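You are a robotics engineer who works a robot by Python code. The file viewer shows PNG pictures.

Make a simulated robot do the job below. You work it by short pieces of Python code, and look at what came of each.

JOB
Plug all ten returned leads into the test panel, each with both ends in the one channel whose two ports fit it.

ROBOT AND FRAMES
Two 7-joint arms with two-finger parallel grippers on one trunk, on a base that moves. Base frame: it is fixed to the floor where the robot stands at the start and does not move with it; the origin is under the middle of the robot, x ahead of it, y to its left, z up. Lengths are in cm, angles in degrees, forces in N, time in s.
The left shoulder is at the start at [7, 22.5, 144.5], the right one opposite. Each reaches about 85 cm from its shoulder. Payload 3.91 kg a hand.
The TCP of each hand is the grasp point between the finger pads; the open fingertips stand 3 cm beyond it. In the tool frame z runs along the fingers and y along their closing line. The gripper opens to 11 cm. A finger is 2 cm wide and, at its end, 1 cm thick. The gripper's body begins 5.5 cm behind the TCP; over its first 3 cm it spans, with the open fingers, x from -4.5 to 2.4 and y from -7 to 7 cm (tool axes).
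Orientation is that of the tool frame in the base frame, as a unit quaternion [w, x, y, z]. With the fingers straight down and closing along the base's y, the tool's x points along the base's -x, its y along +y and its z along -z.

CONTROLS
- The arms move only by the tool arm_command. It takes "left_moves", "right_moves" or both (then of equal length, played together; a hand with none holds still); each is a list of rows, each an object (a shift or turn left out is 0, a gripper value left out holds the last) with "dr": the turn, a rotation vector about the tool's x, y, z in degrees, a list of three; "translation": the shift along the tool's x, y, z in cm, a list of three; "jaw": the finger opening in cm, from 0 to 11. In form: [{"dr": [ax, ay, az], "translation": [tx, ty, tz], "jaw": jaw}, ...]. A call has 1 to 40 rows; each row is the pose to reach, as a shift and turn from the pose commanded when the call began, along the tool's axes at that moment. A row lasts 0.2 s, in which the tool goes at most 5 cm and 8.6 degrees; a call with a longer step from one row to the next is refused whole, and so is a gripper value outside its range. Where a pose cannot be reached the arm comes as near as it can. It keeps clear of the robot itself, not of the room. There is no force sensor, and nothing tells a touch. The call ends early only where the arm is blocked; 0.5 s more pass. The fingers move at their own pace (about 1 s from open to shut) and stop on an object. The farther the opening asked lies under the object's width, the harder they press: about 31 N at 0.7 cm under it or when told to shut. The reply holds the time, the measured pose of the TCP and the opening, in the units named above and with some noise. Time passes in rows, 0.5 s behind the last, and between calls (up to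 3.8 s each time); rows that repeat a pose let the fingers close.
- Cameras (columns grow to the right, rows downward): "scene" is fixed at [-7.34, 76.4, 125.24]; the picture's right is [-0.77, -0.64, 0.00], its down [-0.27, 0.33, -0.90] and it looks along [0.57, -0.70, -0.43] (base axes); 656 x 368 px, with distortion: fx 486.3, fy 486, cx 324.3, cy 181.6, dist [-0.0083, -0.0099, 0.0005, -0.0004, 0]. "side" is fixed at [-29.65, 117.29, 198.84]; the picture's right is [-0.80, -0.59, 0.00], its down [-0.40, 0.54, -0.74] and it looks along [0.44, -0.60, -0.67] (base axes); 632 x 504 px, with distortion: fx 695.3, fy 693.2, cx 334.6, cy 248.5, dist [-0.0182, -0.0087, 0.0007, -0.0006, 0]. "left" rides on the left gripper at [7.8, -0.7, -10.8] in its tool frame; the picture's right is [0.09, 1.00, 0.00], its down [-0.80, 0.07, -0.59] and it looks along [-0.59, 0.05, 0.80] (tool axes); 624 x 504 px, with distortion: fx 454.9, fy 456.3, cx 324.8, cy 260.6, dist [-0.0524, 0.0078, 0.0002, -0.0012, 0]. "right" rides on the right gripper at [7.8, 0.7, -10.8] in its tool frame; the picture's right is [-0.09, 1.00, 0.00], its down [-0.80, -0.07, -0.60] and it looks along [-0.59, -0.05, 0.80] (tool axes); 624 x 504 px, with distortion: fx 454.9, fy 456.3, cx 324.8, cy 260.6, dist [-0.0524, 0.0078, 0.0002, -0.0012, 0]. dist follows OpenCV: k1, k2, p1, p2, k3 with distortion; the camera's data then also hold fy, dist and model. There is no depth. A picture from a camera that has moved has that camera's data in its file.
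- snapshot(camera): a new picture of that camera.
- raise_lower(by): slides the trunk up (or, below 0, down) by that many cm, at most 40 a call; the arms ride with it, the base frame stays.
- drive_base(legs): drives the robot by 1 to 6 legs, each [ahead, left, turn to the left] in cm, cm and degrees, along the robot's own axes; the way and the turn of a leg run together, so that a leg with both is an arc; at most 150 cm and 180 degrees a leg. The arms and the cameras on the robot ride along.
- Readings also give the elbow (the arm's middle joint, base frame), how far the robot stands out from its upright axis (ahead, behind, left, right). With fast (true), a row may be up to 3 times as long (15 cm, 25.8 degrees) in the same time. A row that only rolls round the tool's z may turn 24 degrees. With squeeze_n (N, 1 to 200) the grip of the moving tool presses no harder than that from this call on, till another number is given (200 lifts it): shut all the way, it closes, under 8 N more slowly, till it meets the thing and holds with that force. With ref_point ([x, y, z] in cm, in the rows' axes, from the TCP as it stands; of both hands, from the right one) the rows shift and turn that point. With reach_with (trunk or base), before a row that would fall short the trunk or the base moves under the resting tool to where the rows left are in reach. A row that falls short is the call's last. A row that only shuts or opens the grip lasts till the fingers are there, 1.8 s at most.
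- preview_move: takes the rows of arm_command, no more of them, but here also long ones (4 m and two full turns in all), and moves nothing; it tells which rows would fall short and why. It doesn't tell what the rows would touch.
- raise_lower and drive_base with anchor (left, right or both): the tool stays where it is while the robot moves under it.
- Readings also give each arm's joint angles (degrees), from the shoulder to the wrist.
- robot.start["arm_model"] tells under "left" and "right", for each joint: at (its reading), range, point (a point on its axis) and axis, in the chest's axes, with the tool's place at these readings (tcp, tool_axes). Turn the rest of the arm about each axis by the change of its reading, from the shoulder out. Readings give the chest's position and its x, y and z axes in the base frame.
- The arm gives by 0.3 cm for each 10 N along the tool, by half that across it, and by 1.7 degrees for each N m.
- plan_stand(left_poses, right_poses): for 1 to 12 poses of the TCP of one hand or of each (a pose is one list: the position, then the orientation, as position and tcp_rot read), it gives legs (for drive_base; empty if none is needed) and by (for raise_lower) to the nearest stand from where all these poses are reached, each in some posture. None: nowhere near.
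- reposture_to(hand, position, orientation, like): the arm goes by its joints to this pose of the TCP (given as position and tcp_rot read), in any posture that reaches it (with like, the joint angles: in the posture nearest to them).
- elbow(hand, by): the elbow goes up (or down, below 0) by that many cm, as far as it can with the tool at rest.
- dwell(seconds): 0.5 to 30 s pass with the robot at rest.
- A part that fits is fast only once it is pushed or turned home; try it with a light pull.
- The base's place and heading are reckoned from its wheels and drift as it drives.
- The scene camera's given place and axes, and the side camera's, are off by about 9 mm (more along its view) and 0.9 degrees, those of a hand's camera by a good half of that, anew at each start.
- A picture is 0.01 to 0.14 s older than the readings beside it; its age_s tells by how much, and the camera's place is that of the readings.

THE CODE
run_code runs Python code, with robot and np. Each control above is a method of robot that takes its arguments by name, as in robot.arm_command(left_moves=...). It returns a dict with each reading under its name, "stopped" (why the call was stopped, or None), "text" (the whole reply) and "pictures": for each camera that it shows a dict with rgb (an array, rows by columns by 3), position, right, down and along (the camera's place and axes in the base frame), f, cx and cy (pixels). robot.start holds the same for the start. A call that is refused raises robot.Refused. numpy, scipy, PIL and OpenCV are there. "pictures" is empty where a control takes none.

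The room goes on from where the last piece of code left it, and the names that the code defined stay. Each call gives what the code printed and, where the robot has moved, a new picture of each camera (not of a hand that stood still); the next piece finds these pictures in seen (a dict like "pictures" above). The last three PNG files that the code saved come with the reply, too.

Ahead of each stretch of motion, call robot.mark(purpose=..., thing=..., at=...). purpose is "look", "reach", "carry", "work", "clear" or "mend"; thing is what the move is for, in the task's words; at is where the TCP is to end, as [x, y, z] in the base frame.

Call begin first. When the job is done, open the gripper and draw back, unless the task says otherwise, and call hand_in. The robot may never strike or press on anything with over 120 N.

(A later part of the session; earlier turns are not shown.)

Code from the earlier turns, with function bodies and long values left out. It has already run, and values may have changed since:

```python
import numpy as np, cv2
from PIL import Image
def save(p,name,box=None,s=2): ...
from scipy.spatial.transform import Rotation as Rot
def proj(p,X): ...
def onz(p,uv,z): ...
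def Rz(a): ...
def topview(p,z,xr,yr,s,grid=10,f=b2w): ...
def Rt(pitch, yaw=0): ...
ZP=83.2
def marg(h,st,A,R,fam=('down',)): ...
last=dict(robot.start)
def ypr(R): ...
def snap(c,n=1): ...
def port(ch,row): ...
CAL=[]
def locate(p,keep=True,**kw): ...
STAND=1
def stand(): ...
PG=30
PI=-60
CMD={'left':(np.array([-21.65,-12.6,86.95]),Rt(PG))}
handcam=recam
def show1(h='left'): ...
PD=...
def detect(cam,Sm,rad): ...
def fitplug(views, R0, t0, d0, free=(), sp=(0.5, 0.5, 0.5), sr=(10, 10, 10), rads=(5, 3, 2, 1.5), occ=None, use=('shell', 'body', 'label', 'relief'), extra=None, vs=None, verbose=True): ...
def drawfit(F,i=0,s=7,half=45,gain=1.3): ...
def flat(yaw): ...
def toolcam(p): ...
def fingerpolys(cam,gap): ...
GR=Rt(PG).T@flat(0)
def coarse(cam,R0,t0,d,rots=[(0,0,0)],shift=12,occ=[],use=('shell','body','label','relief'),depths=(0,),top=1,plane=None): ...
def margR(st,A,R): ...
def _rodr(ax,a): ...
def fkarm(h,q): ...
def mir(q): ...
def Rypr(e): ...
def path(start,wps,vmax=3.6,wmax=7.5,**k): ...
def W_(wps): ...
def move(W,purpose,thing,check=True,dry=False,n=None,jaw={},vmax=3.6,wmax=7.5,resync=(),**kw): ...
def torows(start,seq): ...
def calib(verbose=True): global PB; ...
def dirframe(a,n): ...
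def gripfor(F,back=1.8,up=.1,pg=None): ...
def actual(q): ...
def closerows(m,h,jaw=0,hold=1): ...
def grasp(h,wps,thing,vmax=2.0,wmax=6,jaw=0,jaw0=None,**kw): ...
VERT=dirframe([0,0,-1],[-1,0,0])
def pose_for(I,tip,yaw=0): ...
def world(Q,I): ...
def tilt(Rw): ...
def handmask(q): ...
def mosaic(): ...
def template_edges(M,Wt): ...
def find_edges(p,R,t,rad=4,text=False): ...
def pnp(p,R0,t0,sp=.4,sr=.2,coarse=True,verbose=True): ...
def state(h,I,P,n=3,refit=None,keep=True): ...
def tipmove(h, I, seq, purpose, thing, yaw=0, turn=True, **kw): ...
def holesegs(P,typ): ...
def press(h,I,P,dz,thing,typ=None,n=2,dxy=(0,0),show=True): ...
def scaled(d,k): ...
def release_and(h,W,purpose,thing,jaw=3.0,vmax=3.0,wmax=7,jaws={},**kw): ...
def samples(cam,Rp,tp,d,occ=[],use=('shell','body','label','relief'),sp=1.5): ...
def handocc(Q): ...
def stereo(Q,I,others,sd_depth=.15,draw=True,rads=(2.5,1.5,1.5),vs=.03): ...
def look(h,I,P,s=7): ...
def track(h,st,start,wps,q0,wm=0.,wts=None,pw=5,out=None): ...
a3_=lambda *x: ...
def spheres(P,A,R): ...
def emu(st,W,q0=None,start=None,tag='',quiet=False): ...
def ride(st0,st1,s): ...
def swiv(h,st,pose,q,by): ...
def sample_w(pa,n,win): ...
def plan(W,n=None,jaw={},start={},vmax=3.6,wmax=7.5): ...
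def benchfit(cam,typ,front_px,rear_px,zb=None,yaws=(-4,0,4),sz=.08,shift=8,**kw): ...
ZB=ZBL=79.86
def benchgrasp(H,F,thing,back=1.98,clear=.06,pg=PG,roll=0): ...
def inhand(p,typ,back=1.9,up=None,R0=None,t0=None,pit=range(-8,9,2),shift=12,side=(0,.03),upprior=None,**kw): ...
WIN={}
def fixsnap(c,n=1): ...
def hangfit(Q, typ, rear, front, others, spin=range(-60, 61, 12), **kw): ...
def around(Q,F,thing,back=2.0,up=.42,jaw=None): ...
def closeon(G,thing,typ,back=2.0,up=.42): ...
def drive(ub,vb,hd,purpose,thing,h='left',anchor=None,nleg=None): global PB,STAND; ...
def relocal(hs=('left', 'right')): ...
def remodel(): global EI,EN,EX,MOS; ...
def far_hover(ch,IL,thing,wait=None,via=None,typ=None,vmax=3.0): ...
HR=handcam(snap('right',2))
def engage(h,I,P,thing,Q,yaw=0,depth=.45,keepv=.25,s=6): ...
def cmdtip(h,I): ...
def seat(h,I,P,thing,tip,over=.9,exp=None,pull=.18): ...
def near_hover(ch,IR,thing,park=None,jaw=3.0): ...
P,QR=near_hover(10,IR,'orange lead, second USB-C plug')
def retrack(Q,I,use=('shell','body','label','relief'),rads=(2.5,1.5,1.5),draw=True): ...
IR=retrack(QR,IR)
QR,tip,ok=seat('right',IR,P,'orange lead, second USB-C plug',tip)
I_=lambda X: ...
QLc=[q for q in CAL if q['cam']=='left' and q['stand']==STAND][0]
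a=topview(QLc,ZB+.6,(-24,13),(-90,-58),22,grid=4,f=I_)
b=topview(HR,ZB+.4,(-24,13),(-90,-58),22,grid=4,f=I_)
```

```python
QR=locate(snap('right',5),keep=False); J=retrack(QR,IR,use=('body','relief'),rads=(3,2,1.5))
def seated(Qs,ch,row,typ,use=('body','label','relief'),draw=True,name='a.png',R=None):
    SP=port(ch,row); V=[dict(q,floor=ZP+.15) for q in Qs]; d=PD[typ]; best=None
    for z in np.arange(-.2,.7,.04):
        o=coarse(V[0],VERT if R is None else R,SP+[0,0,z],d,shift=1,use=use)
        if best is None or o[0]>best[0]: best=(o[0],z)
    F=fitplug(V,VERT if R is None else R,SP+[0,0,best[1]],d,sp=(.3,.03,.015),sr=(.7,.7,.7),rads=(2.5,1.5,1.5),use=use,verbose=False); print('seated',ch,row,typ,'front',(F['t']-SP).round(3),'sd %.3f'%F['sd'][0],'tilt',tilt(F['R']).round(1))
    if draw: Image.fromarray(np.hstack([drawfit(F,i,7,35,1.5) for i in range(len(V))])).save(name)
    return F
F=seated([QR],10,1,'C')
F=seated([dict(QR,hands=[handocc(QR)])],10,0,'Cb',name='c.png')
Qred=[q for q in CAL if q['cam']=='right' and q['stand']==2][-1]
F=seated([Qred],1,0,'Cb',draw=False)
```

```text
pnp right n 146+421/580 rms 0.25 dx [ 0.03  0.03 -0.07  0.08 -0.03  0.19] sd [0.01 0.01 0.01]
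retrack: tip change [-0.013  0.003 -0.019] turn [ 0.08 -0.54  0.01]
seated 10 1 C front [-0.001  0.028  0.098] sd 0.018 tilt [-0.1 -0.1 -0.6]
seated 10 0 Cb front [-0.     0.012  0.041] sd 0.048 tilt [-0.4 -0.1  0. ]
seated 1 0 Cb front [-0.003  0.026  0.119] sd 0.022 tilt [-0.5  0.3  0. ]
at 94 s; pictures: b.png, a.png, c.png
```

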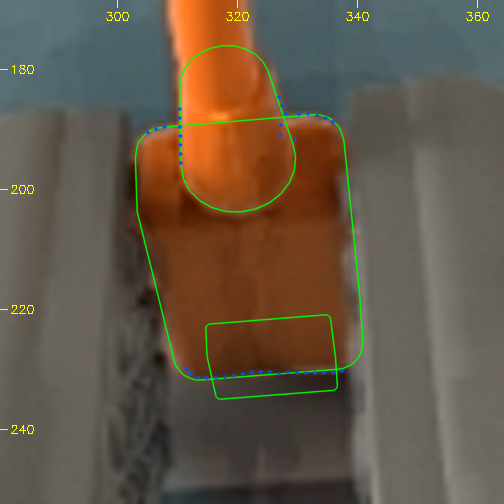

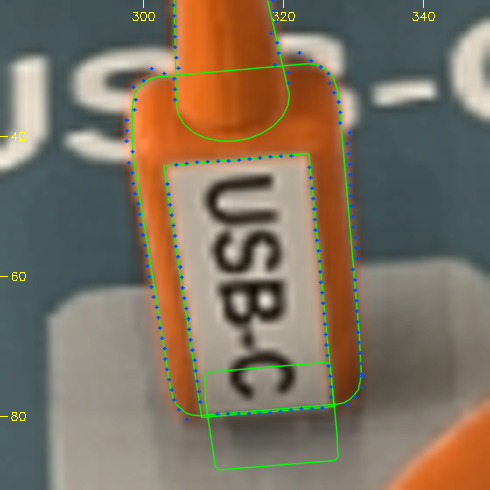

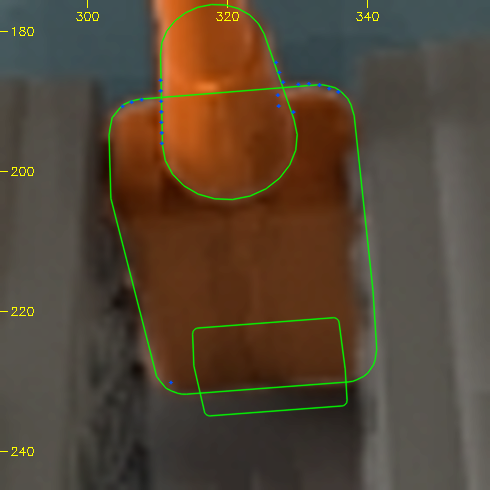

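```python
GP=([-8.2,-82.1,79.92],Rt(PG,27)); GB=([-5.3,-71.8,79.92],Rt(PG,0)); GV=([-17,-73.3,79.92],Rt(PG,0))
for hd in(-40,-50,-60,-70):
  for vb in(-46,-51,-56):
    s=''
    for zc in(132,125,118):
        s+=' | %3d:'%zc+' '.join('%5.1f'%marg('left',(-59,vb,hd,zc),*G_,('up',))[0] for G_ in(GP,GB,GV))
    print(hd,vb,'Rsh',(np.array([-59,vb,0])+Rz(hd)@[7,-22.5,0])[:2].round(0),s)
```

```text
-40 -46 Rsh [-68. -68.]  | 132: -3.7  -8.8  22.2 | 125:  2.7  -4.5  17.7 | 118: 14.5  -1.1  17.6
-40 -51 Rsh [-68. -73.]  | 132:  6.0  -3.5  18.0 | 125: 25.4   5.4  17.7 | 118: 21.1  10.6  17.2
-40 -56 Rsh [-68. -78.]  | 132: 26.0   7.6  18.4 | 125: 21.2  14.3  17.5 | 118: 19.9  11.7  16.3
-50 -46 Rsh [-72. -66.]  | 132: 12.4   1.2  19.4 | 125: 26.9  12.3  18.4 | 118: 20.8  14.2  17.1
-50 -51 Rsh [-72. -71.]  | 132: 28.0  17.2  19.9 | 125: 22.1  13.9  18.2 | 118: 20.2  11.2  16.1
-50 -56 Rsh [-72. -76.]  | 132: 24.4  16.1  20.1 | 125: 22.2  12.8  17.5 | 118: 19.6   9.5  14.5
-60 -46 Rsh [-75. -63.]  | 132: 28.4  22.2  21.4 | 125: 23.1  14.2  18.8 | 118: 20.3  10.5  15.8
-60 -51 Rsh [-75. -68.]  | 132: 26.2  17.4  21.9 | 125: 23.4  13.3  18.4 | 118: 19.8   8.6  14.2
-60 -56 Rsh [-75. -73.]  | 132: 27.2  17.2  22.5 | 125: 23.6  12.3  17.9 | 118: 18.9   6.1  12.1
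-70 -46 Rsh [-78. -60.]  | 132: 28.3  19.0  24.0 | 125: 24.7  13.7  19.5 | 118: 19.9   7.3  13.8
-70 -51 Rsh [-78. -65.]  | 132: 30.0  19.3  25.5 | 125: 25.6  13.0  20.1 | 118: 19.5   4.7  12.7
-70 -56 Rsh [-78. -70.]  | 132: 32.5  20.2  28.2 | 125: 27.4  12.7  22.2 | 118: 19.8   2.4  13.9
at 94 s; pictures: none, as the robot has not moved
```

```python
import inspect
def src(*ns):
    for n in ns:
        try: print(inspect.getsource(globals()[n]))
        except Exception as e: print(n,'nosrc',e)
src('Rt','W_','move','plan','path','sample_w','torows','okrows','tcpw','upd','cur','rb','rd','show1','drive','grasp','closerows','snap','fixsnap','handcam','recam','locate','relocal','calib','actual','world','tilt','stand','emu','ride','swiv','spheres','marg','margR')
```

```text
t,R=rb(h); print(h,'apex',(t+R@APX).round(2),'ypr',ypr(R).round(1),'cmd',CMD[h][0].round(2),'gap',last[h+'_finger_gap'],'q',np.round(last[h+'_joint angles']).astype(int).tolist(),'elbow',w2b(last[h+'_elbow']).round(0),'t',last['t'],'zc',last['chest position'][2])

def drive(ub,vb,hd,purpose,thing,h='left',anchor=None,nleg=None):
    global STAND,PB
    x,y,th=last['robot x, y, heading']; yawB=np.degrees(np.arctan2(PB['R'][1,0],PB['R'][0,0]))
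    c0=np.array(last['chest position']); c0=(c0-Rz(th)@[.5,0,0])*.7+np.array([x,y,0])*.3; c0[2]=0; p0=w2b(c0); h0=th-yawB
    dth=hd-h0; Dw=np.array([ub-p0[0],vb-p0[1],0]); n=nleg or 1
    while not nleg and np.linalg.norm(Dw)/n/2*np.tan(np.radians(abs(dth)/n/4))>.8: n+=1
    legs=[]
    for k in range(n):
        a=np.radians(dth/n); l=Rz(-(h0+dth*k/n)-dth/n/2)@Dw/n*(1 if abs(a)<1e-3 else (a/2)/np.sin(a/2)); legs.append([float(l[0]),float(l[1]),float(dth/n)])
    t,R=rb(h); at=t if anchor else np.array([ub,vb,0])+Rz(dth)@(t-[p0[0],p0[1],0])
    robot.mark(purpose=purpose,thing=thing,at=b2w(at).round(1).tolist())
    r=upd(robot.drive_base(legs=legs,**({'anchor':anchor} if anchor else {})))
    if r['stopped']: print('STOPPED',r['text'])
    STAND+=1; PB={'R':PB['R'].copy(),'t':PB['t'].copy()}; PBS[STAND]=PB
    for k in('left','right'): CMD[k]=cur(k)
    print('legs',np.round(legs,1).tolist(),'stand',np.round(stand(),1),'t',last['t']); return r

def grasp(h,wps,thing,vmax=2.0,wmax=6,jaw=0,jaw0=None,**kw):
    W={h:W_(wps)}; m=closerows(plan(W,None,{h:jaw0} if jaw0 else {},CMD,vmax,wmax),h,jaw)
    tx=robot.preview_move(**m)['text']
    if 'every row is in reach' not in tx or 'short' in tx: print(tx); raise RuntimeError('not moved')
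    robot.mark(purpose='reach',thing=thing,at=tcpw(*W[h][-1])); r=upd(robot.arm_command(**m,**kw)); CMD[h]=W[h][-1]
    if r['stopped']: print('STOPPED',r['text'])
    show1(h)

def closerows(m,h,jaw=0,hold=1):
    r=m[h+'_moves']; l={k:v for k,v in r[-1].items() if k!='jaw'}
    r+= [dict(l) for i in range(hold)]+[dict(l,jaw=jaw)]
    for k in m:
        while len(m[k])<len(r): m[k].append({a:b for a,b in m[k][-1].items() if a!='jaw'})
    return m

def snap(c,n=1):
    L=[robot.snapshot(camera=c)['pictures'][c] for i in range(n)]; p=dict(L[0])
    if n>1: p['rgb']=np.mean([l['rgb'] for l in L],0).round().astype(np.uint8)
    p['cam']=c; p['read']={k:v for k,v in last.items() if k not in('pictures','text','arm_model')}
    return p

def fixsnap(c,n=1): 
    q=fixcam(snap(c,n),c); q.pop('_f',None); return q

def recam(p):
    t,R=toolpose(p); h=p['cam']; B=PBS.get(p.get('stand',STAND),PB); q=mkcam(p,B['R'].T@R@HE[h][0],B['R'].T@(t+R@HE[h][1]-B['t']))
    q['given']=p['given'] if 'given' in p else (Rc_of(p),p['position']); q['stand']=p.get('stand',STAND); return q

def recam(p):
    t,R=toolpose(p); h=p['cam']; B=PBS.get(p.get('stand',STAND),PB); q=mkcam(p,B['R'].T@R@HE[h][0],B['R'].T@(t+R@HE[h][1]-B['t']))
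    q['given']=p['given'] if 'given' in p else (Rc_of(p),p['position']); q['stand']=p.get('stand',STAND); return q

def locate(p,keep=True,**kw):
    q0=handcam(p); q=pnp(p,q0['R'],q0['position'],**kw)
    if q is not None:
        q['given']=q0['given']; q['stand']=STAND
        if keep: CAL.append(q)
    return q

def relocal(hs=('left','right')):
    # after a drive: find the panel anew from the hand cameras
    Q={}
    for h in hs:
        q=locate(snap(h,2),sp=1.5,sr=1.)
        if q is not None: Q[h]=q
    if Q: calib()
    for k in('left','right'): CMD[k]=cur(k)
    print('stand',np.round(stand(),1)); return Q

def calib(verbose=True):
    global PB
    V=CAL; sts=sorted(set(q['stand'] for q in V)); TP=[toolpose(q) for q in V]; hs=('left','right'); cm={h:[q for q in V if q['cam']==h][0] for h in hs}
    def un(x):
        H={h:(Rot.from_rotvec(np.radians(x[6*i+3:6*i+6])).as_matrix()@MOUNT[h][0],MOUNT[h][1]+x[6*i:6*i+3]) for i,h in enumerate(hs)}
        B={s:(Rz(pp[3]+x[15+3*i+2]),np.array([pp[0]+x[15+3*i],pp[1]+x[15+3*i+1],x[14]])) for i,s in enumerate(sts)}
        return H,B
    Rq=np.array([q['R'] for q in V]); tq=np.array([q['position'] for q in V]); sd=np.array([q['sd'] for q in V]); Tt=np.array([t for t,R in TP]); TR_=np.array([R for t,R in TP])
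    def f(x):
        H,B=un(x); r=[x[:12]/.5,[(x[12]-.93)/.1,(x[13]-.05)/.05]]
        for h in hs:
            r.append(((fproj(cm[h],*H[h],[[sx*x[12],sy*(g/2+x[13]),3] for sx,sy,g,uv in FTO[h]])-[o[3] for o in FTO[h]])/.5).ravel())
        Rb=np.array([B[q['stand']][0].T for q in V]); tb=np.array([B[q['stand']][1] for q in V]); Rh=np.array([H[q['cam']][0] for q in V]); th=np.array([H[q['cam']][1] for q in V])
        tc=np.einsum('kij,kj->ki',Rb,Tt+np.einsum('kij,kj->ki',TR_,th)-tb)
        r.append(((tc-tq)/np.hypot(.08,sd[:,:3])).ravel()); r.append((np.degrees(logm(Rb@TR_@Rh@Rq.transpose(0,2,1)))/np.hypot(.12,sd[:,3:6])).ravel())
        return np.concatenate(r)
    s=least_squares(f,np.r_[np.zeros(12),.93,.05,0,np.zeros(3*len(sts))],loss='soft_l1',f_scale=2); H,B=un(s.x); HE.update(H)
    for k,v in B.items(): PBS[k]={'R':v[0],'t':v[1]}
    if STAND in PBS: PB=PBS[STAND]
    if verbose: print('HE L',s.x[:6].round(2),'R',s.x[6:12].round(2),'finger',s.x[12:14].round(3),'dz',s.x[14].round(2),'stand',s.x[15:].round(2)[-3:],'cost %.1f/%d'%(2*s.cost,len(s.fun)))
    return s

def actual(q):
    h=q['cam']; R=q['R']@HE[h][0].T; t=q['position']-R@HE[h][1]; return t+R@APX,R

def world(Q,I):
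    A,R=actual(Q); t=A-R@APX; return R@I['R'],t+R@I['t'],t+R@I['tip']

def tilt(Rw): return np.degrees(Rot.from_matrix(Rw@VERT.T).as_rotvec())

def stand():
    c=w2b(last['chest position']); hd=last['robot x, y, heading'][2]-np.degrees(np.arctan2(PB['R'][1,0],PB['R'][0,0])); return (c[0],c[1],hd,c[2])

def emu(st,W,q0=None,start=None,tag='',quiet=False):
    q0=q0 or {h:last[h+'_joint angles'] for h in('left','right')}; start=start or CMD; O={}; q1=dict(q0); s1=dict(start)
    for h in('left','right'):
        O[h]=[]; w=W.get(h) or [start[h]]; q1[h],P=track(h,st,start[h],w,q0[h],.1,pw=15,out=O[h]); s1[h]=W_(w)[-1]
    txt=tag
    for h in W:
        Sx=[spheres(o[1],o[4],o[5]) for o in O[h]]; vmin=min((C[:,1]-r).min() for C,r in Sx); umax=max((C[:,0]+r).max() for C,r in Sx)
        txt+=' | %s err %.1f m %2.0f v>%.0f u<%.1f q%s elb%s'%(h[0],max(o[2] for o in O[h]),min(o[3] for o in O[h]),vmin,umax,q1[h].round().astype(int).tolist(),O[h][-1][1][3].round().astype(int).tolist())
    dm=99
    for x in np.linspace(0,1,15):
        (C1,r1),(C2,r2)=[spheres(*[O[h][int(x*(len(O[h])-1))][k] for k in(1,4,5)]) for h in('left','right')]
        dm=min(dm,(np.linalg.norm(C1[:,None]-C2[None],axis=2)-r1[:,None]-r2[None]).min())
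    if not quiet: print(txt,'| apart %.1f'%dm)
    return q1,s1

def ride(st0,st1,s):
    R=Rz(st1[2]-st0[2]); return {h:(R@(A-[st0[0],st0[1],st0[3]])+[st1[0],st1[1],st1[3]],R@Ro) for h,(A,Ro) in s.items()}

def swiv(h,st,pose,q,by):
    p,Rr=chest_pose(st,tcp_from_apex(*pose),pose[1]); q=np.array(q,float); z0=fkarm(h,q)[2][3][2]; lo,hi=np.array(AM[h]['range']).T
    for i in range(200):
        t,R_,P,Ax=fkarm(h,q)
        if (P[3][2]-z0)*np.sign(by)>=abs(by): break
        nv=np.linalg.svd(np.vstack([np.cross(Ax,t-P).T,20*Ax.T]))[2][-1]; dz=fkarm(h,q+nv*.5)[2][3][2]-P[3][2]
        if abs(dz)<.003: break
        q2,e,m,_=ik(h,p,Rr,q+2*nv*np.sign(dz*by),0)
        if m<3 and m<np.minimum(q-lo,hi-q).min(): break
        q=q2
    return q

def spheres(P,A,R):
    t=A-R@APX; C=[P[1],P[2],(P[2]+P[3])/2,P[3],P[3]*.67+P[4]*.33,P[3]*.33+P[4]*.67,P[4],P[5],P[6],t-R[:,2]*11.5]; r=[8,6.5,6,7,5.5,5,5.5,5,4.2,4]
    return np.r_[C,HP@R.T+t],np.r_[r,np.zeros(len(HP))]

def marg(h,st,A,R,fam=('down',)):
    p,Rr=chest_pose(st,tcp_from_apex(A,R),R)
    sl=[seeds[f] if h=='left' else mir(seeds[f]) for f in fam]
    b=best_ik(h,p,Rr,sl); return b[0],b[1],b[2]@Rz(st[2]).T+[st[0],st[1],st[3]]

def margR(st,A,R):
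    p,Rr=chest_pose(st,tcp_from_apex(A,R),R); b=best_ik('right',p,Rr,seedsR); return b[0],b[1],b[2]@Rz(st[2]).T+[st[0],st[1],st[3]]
at 94 s; pictures: none, as the robot has not moved
```

```python
S1=fixsnap('scene',3); S2=fixsnap('side',3); save(S1,'a.png',None,2); save(S2,'b.png',None,2)
QRn=locate(snap('right',2),keep=False); QLn=locate(snap('left',2),keep=False)
Image.fromarray(np.hstack([QLn['rgb'],QRn['rgb']])).save('c.png')
print(last['text'])
```

```text
pnp right n 146+421/580 rms 0.25 dx [ 0.03  0.03 -0.07  0.08 -0.03  0.19] sd [0.01 0.01 0.01]
pnp left n 192+242/434 rms 0.18 dx [-0.02  0.    0.07  0.   -0.09 -0.03] sd [0.07 0.02 0.03]
t: 94.4
left_position: [54.48, -0.58, 96.91]
left_tcp_rot: [0.006, 0.953, -0.018, 0.301]
left_finger_gap: 2.98
left_joint angles: [91.7, 44.5, -118.6, 121.4, -75.3, -47.2, 16.9]
left_elbow: [51.22, 23.17, 131.93]
right_position: [65.16, -16.88, 86.26]
right_tcp_rot: [-0.042, 0.869, 0.076, 0.488]
right_finger_gap: 1.12
right_joint angles: [42.8, 2.0, -77.3, 51.5, -0.1, -15.2, -128.9]
right_elbow: [17.41, -30.92, 110.39]
right joints allow a turn about the tool's z of: [80.0, -110.0]
trunk travel left (down, up): [-81.9, 12.1]
robot x, y, heading: [4.67, 1.51, -29.9]
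stands out: [65.2, 26.5, 50.0, 29.0]
chest position: [5.11, 1.51, 132.29]
chest axes: [[0.8648, -0.502, -0.0047], [0.502, 0.8649, -0.0016], [0.0049, -0.001, 1.0]]
at 94 s; pictures: a.png, b.png, c.png
```

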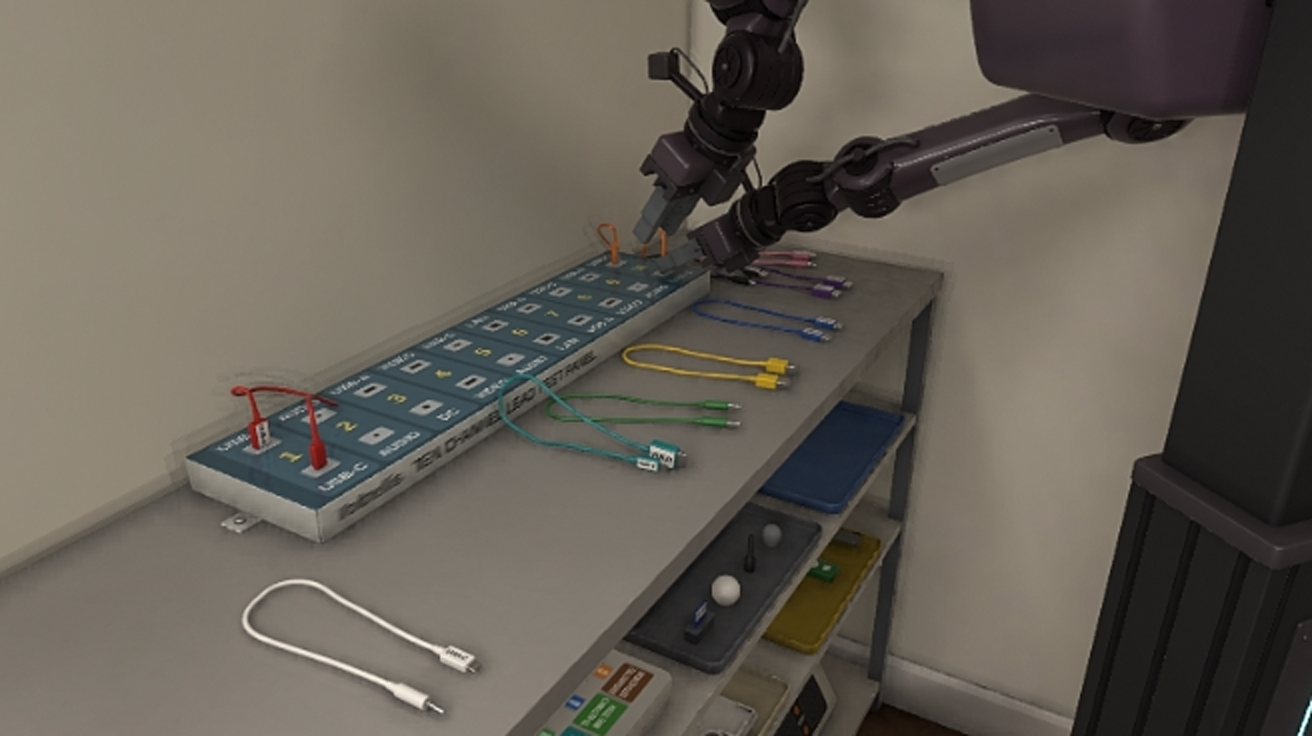

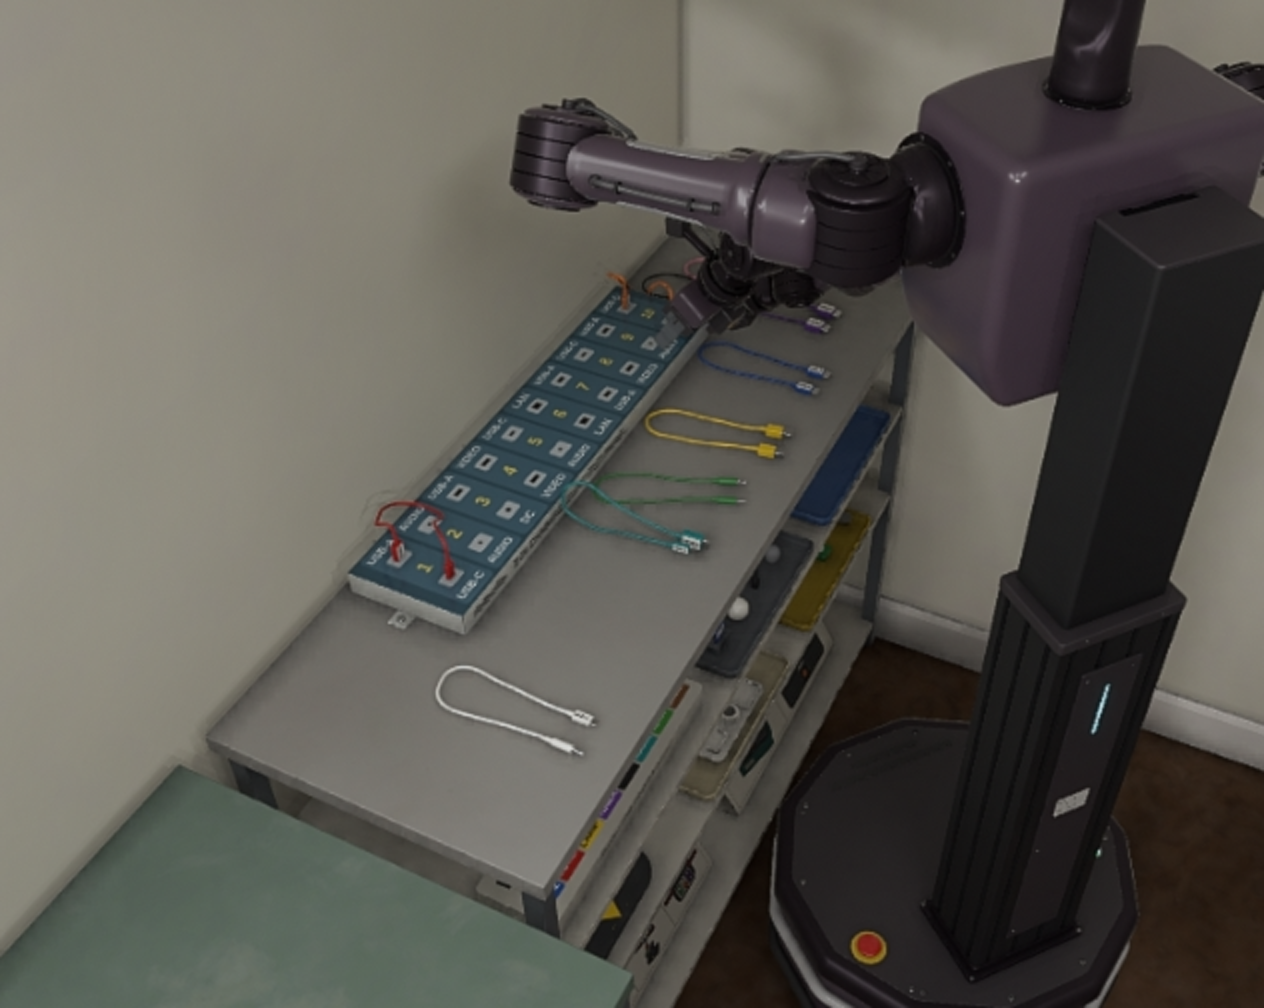

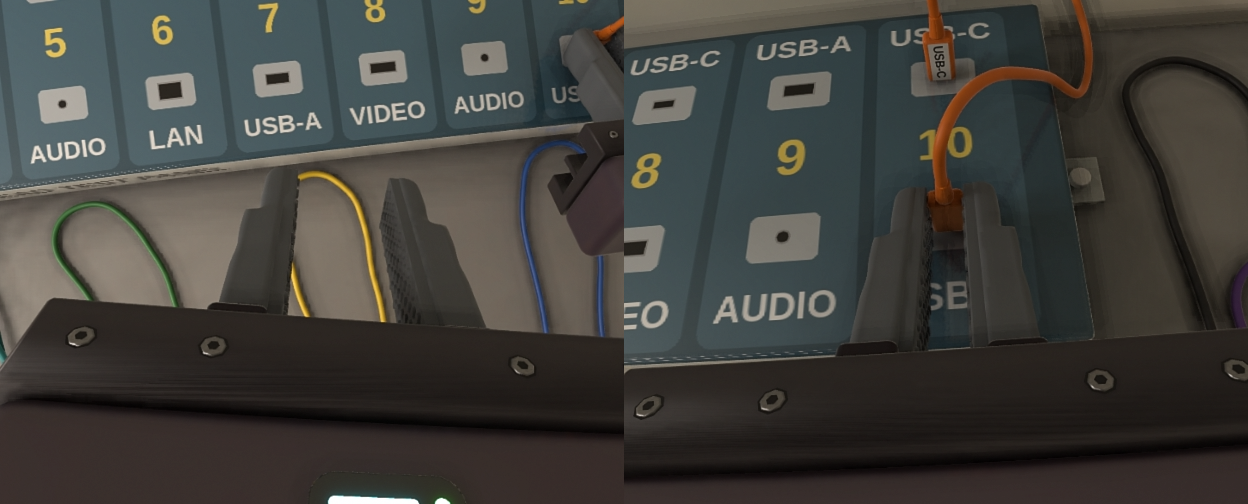

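```python
st0=stand(); st1=(-59,-46,-60,132.3); print(np.round(st0,1)); print(GP,GB,GV)
def back(st0,st1,A,R): # pose wanted after the ride -> pose before
    return ride(st1,st0,{'x':(np.array(A,float),R)})['x']
def env(st,q,s,h):
    t,Rc,P,Ax=fkarm(h,q[h]); P=P@Rz(st[2]).T+[st[0],st[1],st[3]]; C,r=spheres(P,*s[h]); return (C[:,1]-r).min(),(C[:,0]+r).max(),(C[:,2]-r).min()
b0=CMD['right'][0]
for tk in ([-28,-42,92,40,-60],[-25,-50,92,20,-60],[-22,-52,90,10,-65],[-28,-50,92,20,-65],[-30,-55,92,10,-65],[-20,-45,92,20,-60]):
  for lk in ([-12,-72,98,5,5],):
    Rr_=back(st0,st1,tk[:3],Rt(tk[4],tk[3])); Ll=back(st0,st1,lk[:3],Rt(lk[4],lk[3]))
    W={'right':[(b0+[-3,-.3,1.2],Rt(PI)),([-12,-52,90],Rt(PI,8)),Rr_],'left':[Ll]}
    print(tk,Rr_[0].round(1),Ll[0].round(1))
    q1,s1=emu(st0,W); s2=ride(st0,st1,s1); print('   after ride',np.round(env(st1,q1,s2,'right'),1),np.round(env(st1,q1,s2,'left'),1))
    emu(st1,{'left':[(GP[0]+np.array([0,0,3.3]),GP[1]),GP]},q1,s2,'   ')
```

```text
[-58.8 -29.5 -39.5 132.2]
([-8.2, -82.1, 79.92], array([[ 0.772,  0.454, -0.446],
       [ 0.393, -0.891, -0.227],
       [-0.5  ,  0.   , -0.866]])) ([-5.3, -71.8, 79.92], array([[ 0.866,  0.   , -0.5  ],
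       [ 0.   , -1.   ,  0.   ],
       [-0.5  ,  0.   , -0.866]])) ([-17, -73.3, 79.92], array([[ 0.866,  0.   , -0.5  ],
       [ 0.   , -1.   ,  0.   ],
       [-0.5  ,  0.   , -0.866]]))
[-28, -42, 92, 40, -60] [-31.1 -14.9  91.9] [ -5.6 -37.4  97.9]
 | r err 0.0 m 26 v>-78 u<0.0 q[35, 8, -103, 102, -12, -23, -145] elb[-57, -64, 107] | l err 0.0 m  7 v>-46 u<5.2 q[98, 56, -111, 101, -74, 7, 20] elb[-10, -10, 134] | apart 6.4
   after ride [-85.7 -26.2  90.3] [-77.9   0.5  98. ]
    | l err 0.0 m 11 v>-87 u<7.7 q[69, 29, -112, 36, -47, 42, 16] elb[-13, -56, 122] | apart 15.8
[-25, -50, 92, 20, -60] [-25.5 -21.4  91.9] [ -5.6 -37.4  97.9]
 | r err 0.0 m 25 v>-78 u<0.0 q[31, 13, -101, 103, 3, -31, -147] elb[-59, -64, 107] | l err 0.0 m  7 v>-46 u<5.2 q[98, 56, -111, 101, -74, 7, 20] elb[-10, -10, 134] | apart 6.5
   after ride [-85.3 -24.   90.3] [-77.9   0.5  98. ]
    | l err 0.0 m 11 v>-87 u<7.7 q[69, 29, -112, 36, -47, 42, 16] elb[-13, -56, 122] | apart 15.9
[-22, -52, 90, 10, -65] [-22.  -22.2  89.9] [ -5.6 -37.4  97.9]
 | r err 0.0 m 21 v>-77 u<0.0 q[27, 8, -103, 94, 19, -26, -151] elb[-59, -61, 105] | l err 0.0 m  7 v>-46 u<5.2 q[98, 56, -111, 101, -74, 7, 20] elb[-10, -10, 134] | apart 6.8
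   after ride [-82.5 -21.5  88.2] [-77.9   0.5  98. ]
    | l err 0.0 m 11 v>-87 u<7.7 q[69, 29, -112, 36, -47, 42, 16] elb[-13, -56, 122] | apart 17.6
[-28, -50, 92, 20, -65] [-28.3 -22.4  91.9] [ -5.6 -37.4  97.9]
 | r err 0.0 m 20 v>-78 u<0.0 q[29, 19, -104, 106, 11, -24, -152] elb[-62, -66, 107] | l err 0.0 m  7 v>-46 u<5.2 q[98, 56, -111, 101, -74, 7, 20] elb[-10, -10, 134] | apart 6.5
   after ride [-85.6 -27.   90.2] [-77.9   0.5  98. ]
    | l err 0.0 m 11 v>-87 u<7.7 q[69, 29, -112, 36, -47, 42, 16] elb[-13, -56, 122] | apart 18.6
[-30, -55, 92, 10, -65] [-28.4 -27.8  91.9] [ -5.6 -37.4  97.9]
 | r err 0.0 m 16 v>-78 u<0.0 q[26, 25, -104, 111, 22, -26, -156] elb[-66, -67, 107] | l err 0.0 m  7 v>-46 u<5.2 q[98, 56, -111, 101, -74, 7, 20] elb[-10, -10, 134] | apart 7.2
   after ride [-85.6 -29.5  90.2] [-77.9   0.5  98. ]
    | l err 0.0 m 11 v>-87 u<7.7 q[69, 29, -112, 36, -47, 42, 16] elb[-13, -56, 122] | apart 20.5
[-20, -45, 92, 20, -60] [-22.6 -14.9  91.9] [ -5.6 -37.4  97.9]
 | r err 0.0 m 22 v>-78 u<0.0 q[30, -1, -102, 92, 4, -33, -145] elb[-55, -59, 106] | l err 0.0 m  7 v>-46 u<5.2 q[98, 56, -111, 101, -74, 7, 20] elb[-10, -10, 134] | apart 6.2
   after ride [-81.4 -19.   90.3] [-77.9   0.5  98. ]
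    | l err 0.0 m 11 v>-87 u<7.7 q[69, 29, -112, 36, -47, 42, 16] elb[-13, -56, 122] | apart 12.9
at 94 s; pictures: none, as the robot has not moved
```

```python
Rr_=back(st0,st1,[-20,-47,92],Rt(-62,16)); Ll=back(st0,st1,[-10,-72,97],Rt(-20,0))
W={'right':[(b0+[-3,-.3,1.2],Rt(PI)),([-13,-52,90],Rt(PI,6)),Rr_],'left':[Ll]}
WIN.clear(); q1,s1=emu(st0,W); s2=ride(st0,st1,s1); print('   after ride',np.round(env(st1,q1,s2,'right'),1),np.round(env(st1,q1,s2,'left'),1))
emu(st1,{'left':[(GP[0]+np.array([0,0,3.3]),GP[1]),GP]},q1,s2,'   ')
release_and('right',W,'clear','orange lead',jaw=3.2,vmax=3.6)
QRn=locate(snap('right',2)); QLn=locate(snap('left',2))
Image.fromarray(np.hstack([QLn['rgb'],QRn['rgb']])).save('c.png')
q1={h:last[h+'_joint angles'] for h in('left','right')}; s2=ride(stand(),st1,CMD); print('   after ride',np.round(env(st1,q1,s2,'right'),1),np.round(env(st1,q1,s2,'left'),1))
```

```text
| r err 0.0 m 24 v>-77 u<0.0 q[29, 1, -103, 92, 11, -32, -147] elb[-56, -59, 106] | l err 0.0 m  5 v>-47 u<1.2 q[99, 46, -117, 108, -79, -17, 31] elb[-10, -14, 135] | apart 6.4
   after ride [-81.7 -19.2  90.3] [-78.6  -0.6  96.3]
    | l err 0.0 m  6 v>-87 u<7.7 q[69, 29, -112, 36, -47, 42, 16] elb[-13, -56, 122] | apart 13.8
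right apex [-21.69 -16.64  91.65] ypr [ 36.7 -61.9  -0.7] cmd [-21.88 -16.81  91.86] gap 3.18 q [25, 1, -100, 92, 10, -32, -152] elbow [-58. -58. 105.] t 98.7 zc 132.33
left apex [ -3.81 -36.69  96.72] ypr [ 20.9 -20.1  -0.5] cmd [ -3.76 -36.72  96.86] gap 2.98 q [103, 46, -121, 109, -77, -16, 33] elbow [-10. -15. 136.] t 98.7 zc 132.33
pnp right n 58+0/58 rms 0.07 dx [-0.01  0.11  0.01 -0.02  0.02  0.04] sd [0.09 0.11 0.1 ]
pnp left n 256+135/391 rms 0.15 dx [ 0.08  0.06  0.09 -0.06  0.01 -0.03] sd [0.04 0.03 0.02]
   after ride [-80.2 -19.1  90.2] [-78.1  -0.7  96.3]
at 99 s; pictures: scene, right, left, side, c.png
```

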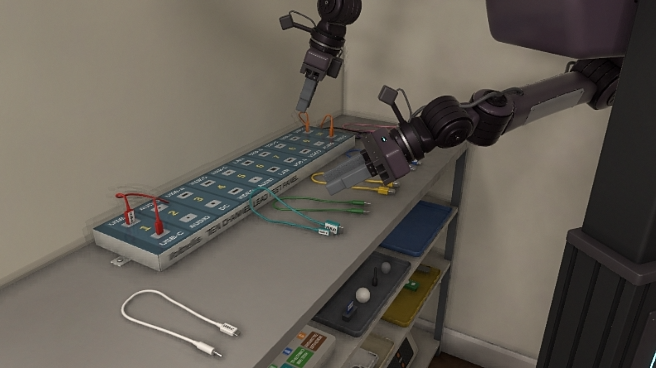

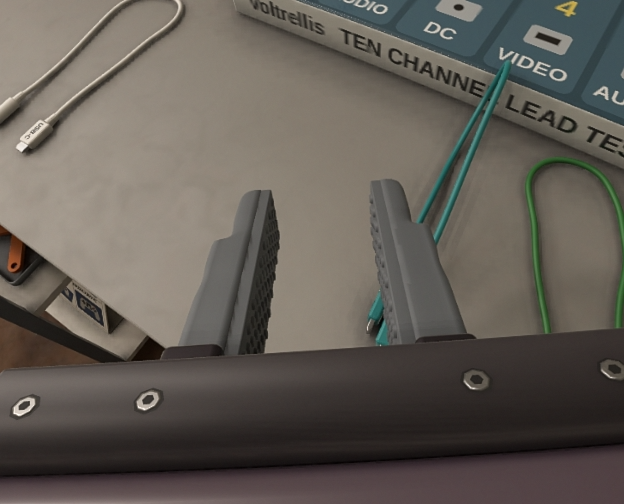

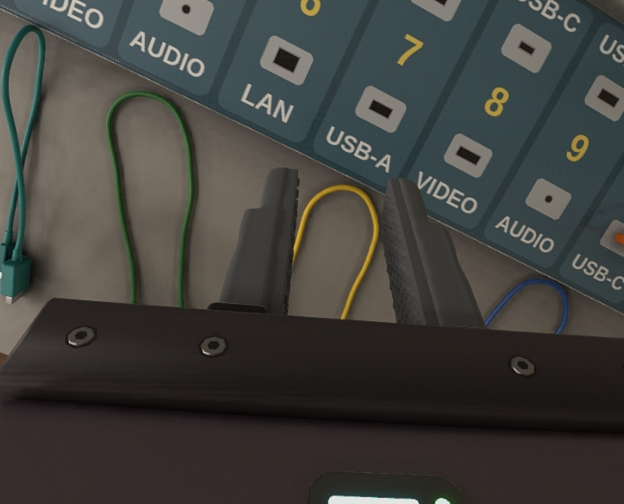

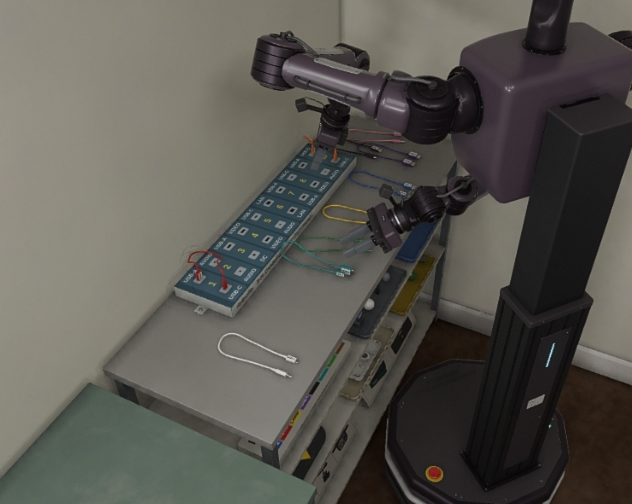

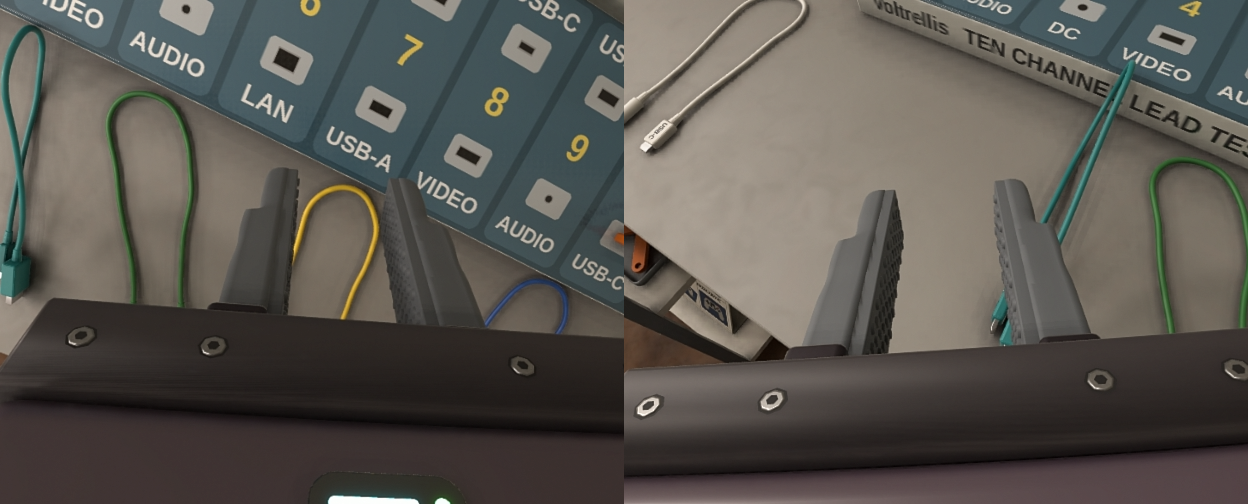

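```python
TEALV=[QLn,QRn]
drive(-59,-46,-60,'reach','pink lead'); Q=relocal()
H=handcam(snap('left',3)); save(H,'a.png',None,2)
show1('left'); show1('right')
```

```text
legs [[13.2, -10.8, -20.5]] stand [-58.8 -46.5 -60.  132.2] t 100.8
pnp: few edges 0
pnp right n 175+0/175 rms 0.13 dx [-0.03 -0.04  0.03  0.07  0.17  0.07] sd [0.11 0.06 0.14]
HE L [-0.01 -0.56 -0.49  0.2  -0.11 -0.29] R [ 0.14  0.02  0.08 -0.33 -0.02  0.25] finger [0.952 0.078] dz 0.12 stand [0.08 0.15 0.24] cost 47.8/190
stand [-58.8 -46.6 -59.9 132.2]
left apex [ -9.5  -72.49  96.74] ypr [  0.5 -19.9  -0.1] cmd [ -9.5  -72.49  96.74] gap 2.98 q [103, 46, -121, 109, -77, -16, 33] elbow [ -8. -49. 136.] t 100.8 zc 132.28
right apex [-19.52 -47.57  91.68] ypr [ 16.5 -62.2  -0.5] cmd [-19.52 -47.57  91.68] gap 3.18 q [25, 1, -100, 92, 10, -32, -152] elbow [-68. -74. 105.] t 100.8 zc 132.28
at 101 s; pictures: scene, right, left, side, a.png
```

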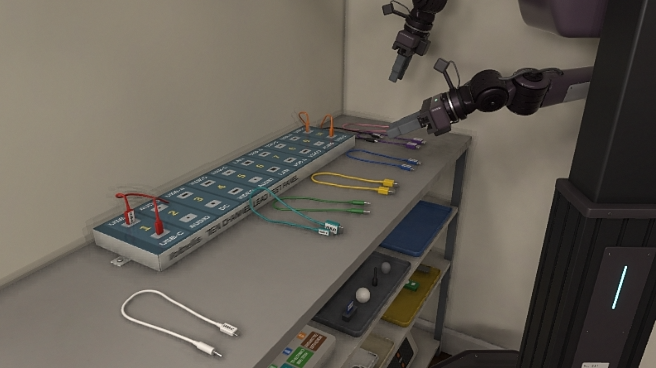

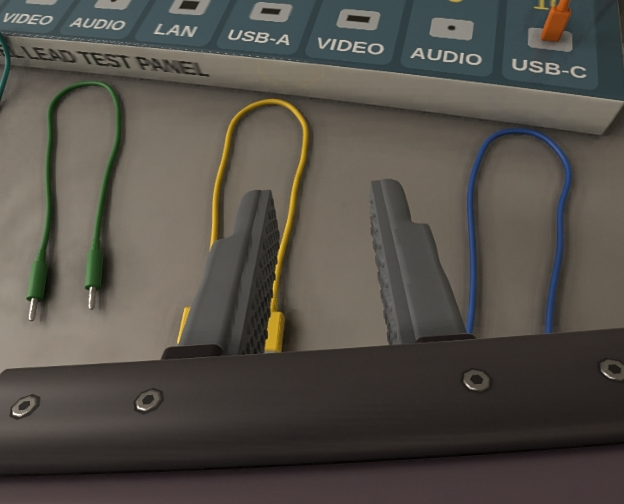

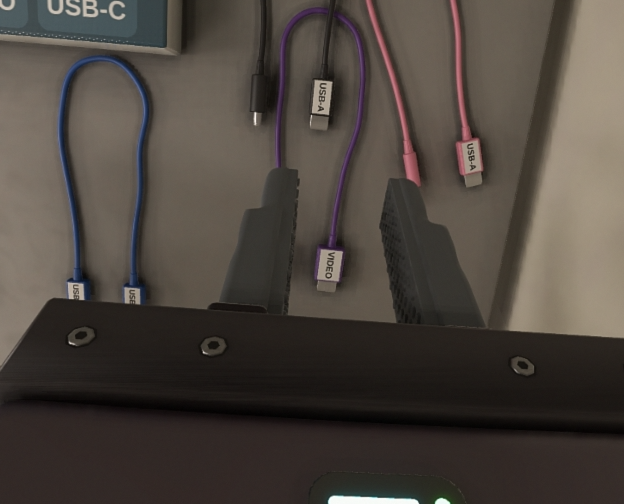

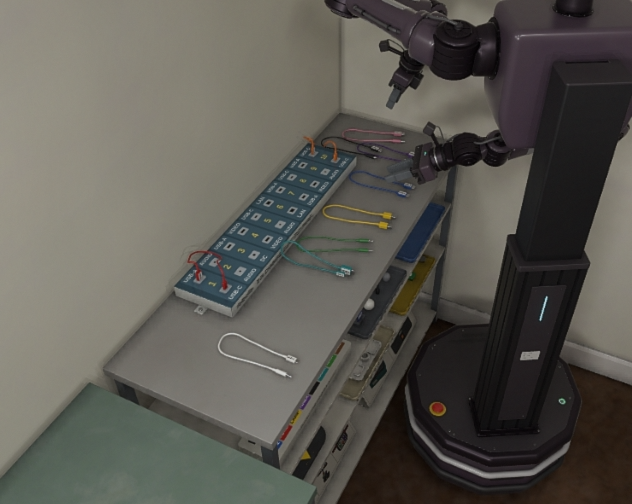

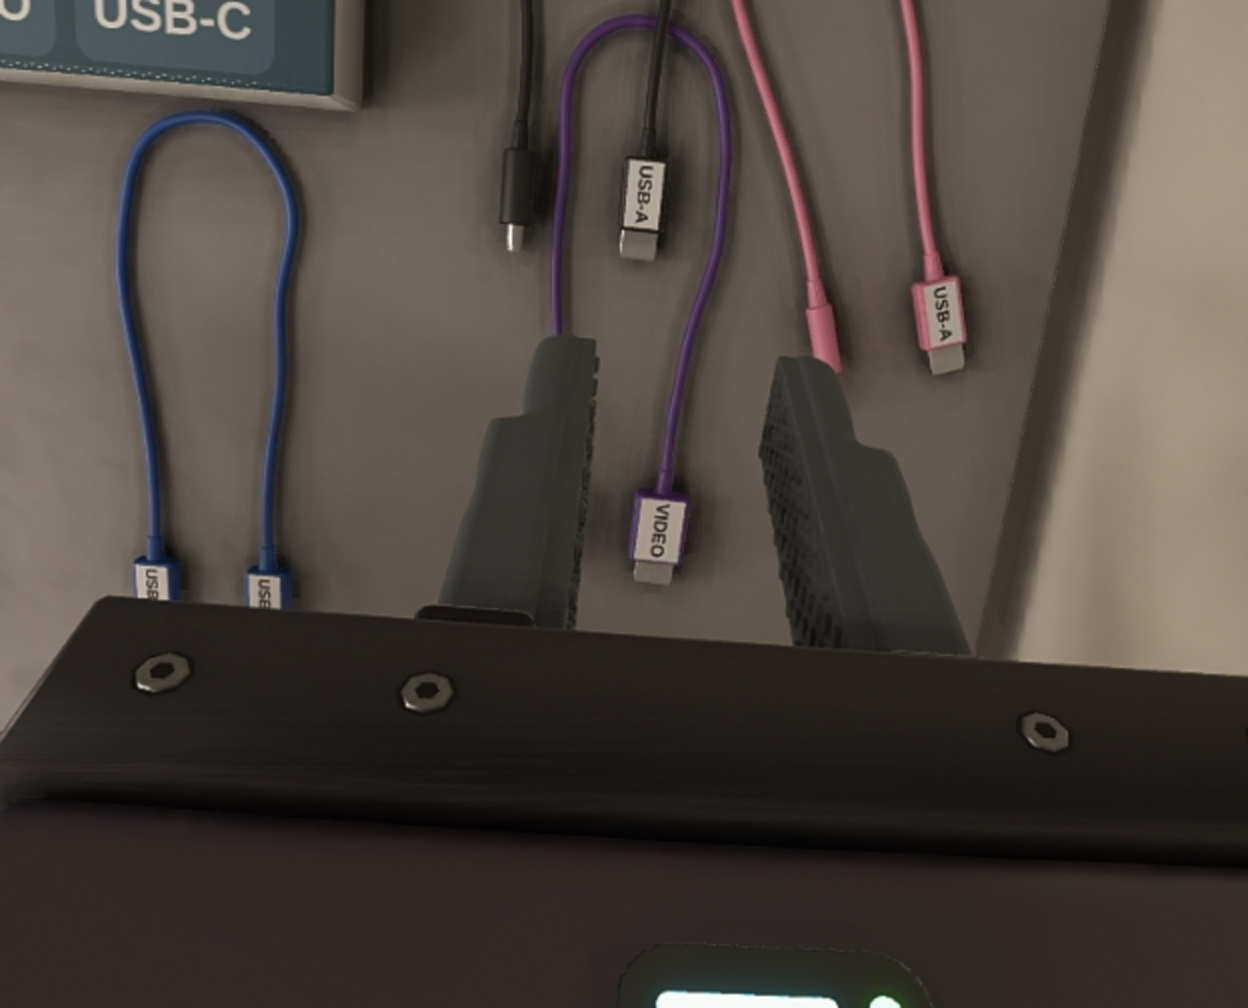

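```python
H0=H; QG=Q['right']
Image.fromarray(topview(H0,ZBL,(-26,2),(-92,-62),30,grid=5,f=lambda X:X)).save('a.png')
Fp=benchfit(H0,'A',(472,174),(467,140),sz=.05); Fk=benchfit(H0,'A',(319,115),(323,78),sz=.3)
Image.fromarray(np.hstack([drawfit(Fp,0,7,35),drawfit(Fk,0,7,35)])).save('b.png')
print(onz(H0,[(553,2),(488,325),(578,2),(505,325)],ZBL).round(2),H0['position'])
```

```text
fit n 128 chi 0.89 dx [-0.05 -0.02  0.01 -0.52 -0.04 -0.81] sd [0.01 0.02 0.05 0.69 0.92 0.44] {}
plug front [-10.13 -82.88  80.29] bench 79.87 ypr [18.3  0.   0.5]
fit n 101 chi 0.92 dx [-0.05  0.1  -0.11 -0.58 -0.01  0.24] sd [0.02 0.01 0.17 0.87 0.99 0.35] {}
plug front [ -7.38 -71.74  80.16] bench 79.75 ypr [-0.7  0.   0.6]
[[  1.54 -86.56  79.86]
 [-21.9  -86.71  79.86]
 [  1.77 -88.29  79.86]
 [-21.79 -88.12  79.86]] [ -7.961 -71.157 112.536]
at 101 s; pictures: a.png, b.png
```

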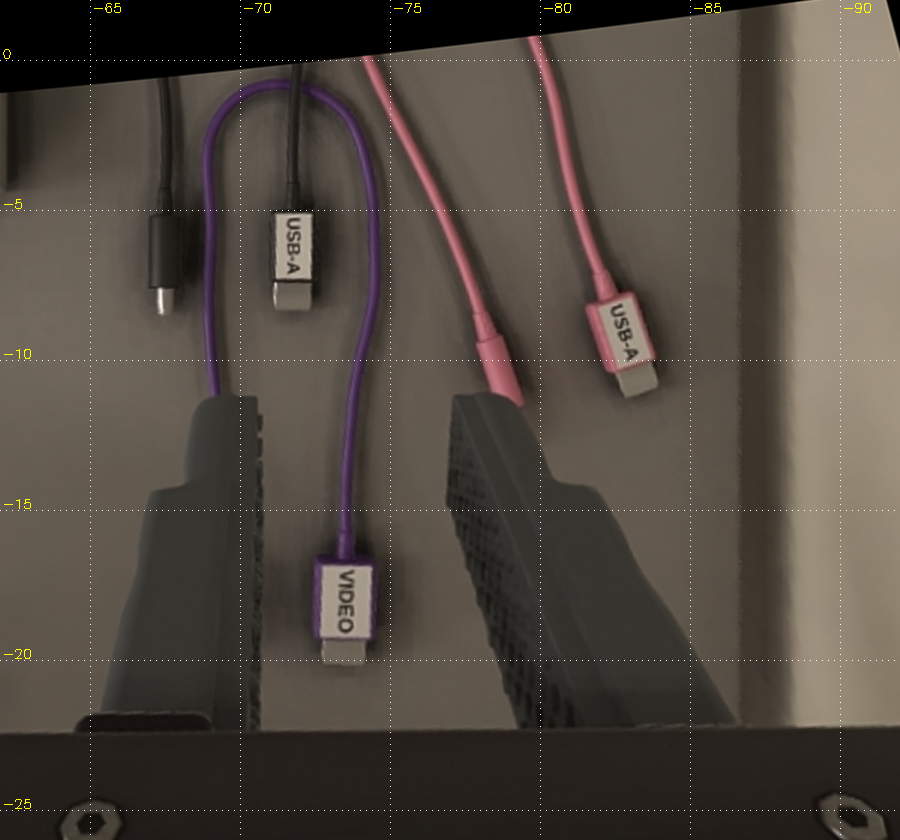

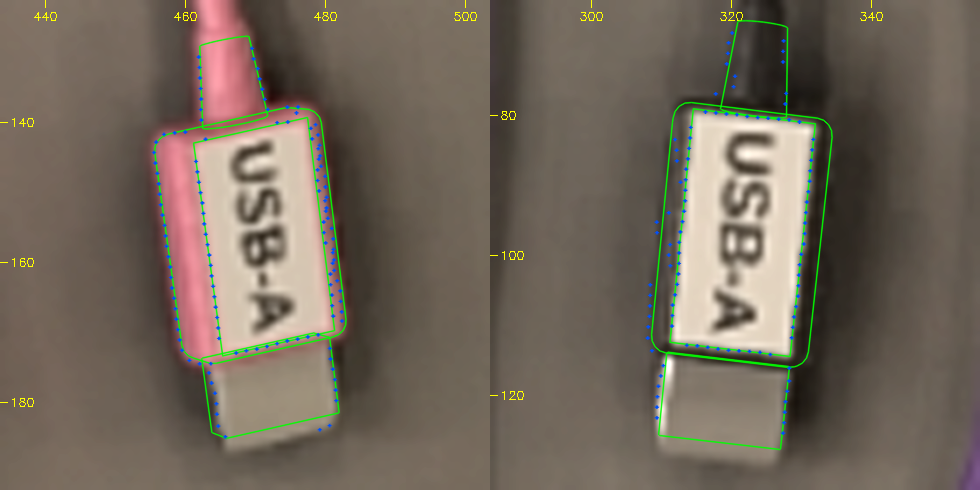

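```python
A=Fp['t']-Fp['R'][:,0]*1.98; A[2]=ZBL+.06; hv=(A+Rz(26)@[.6,0,3.3],Rt(PG,26)); print(A)
W={'left':[([-8.5,-79,89.5],Rt(12,20)),hv]}
O=[]; track('left',stand(),CMD['left'],W['left']+[(A,hv[1])],last['left_joint angles'],.1,pw=15,out=O)
print([round((lambda C,r:(C[:,1]-r).min())(*spheres(o[1],o[4],o[5])),1) for o in O][::3]); emu(stand(),W)
move(W,'reach','pink lead',vmax=3.0)
H=handcam(snap('left',3)); u=proj(H,[Fp['t'],Fp['t']-Fp['R'][:,0]*2.28]); print(u)
F=benchfit(H,'A',u[0],u[1],sz=.05,free=('l',)); Image.fromarray(drawfit(F,0,6,60)).save('a.png')
```

```text
[ -8.25  -82.258  79.92 ]
[np.float64(-79.3), np.float64(-80.6), np.float64(-81.7), np.float64(-82.9), np.float64(-83.9), np.float64(-84.8), np.float64(-85.6), np.float64(-86.2), np.float64(-86.6), np.float64(-86.8)]
 | l err 0.0 m  8 v>-86 u<8.3 q[74, 35, -113, 47, -49, 40, 17] elb[-10, -54, 125] | apart 16.2
left apex [ -7.76 -82.    83.27] ypr [25.9 30.1 -0. ] cmd [ -7.71 -81.99  83.22] gap 2.98 q [74, 36, -110, 48, -50, 38, 16] elbow [-10. -54. 125.] t 103.0 zc 132.32
[[333.787 148.879]
 [347.692 112.698]]
fit n 201 chi 0.48 dx [-0.02 -0.01  0.01 -0.51  0.53  0.13] sd [0.04 0.01 0.03 0.38 0.23 0.19] {'l': np.float64(0.797)}
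plug front [-10.21 -82.98  80.29] bench 79.87 ypr [18.5 -0.5  0.5]
at 103 s; pictures: scene, left, side, a.png
```

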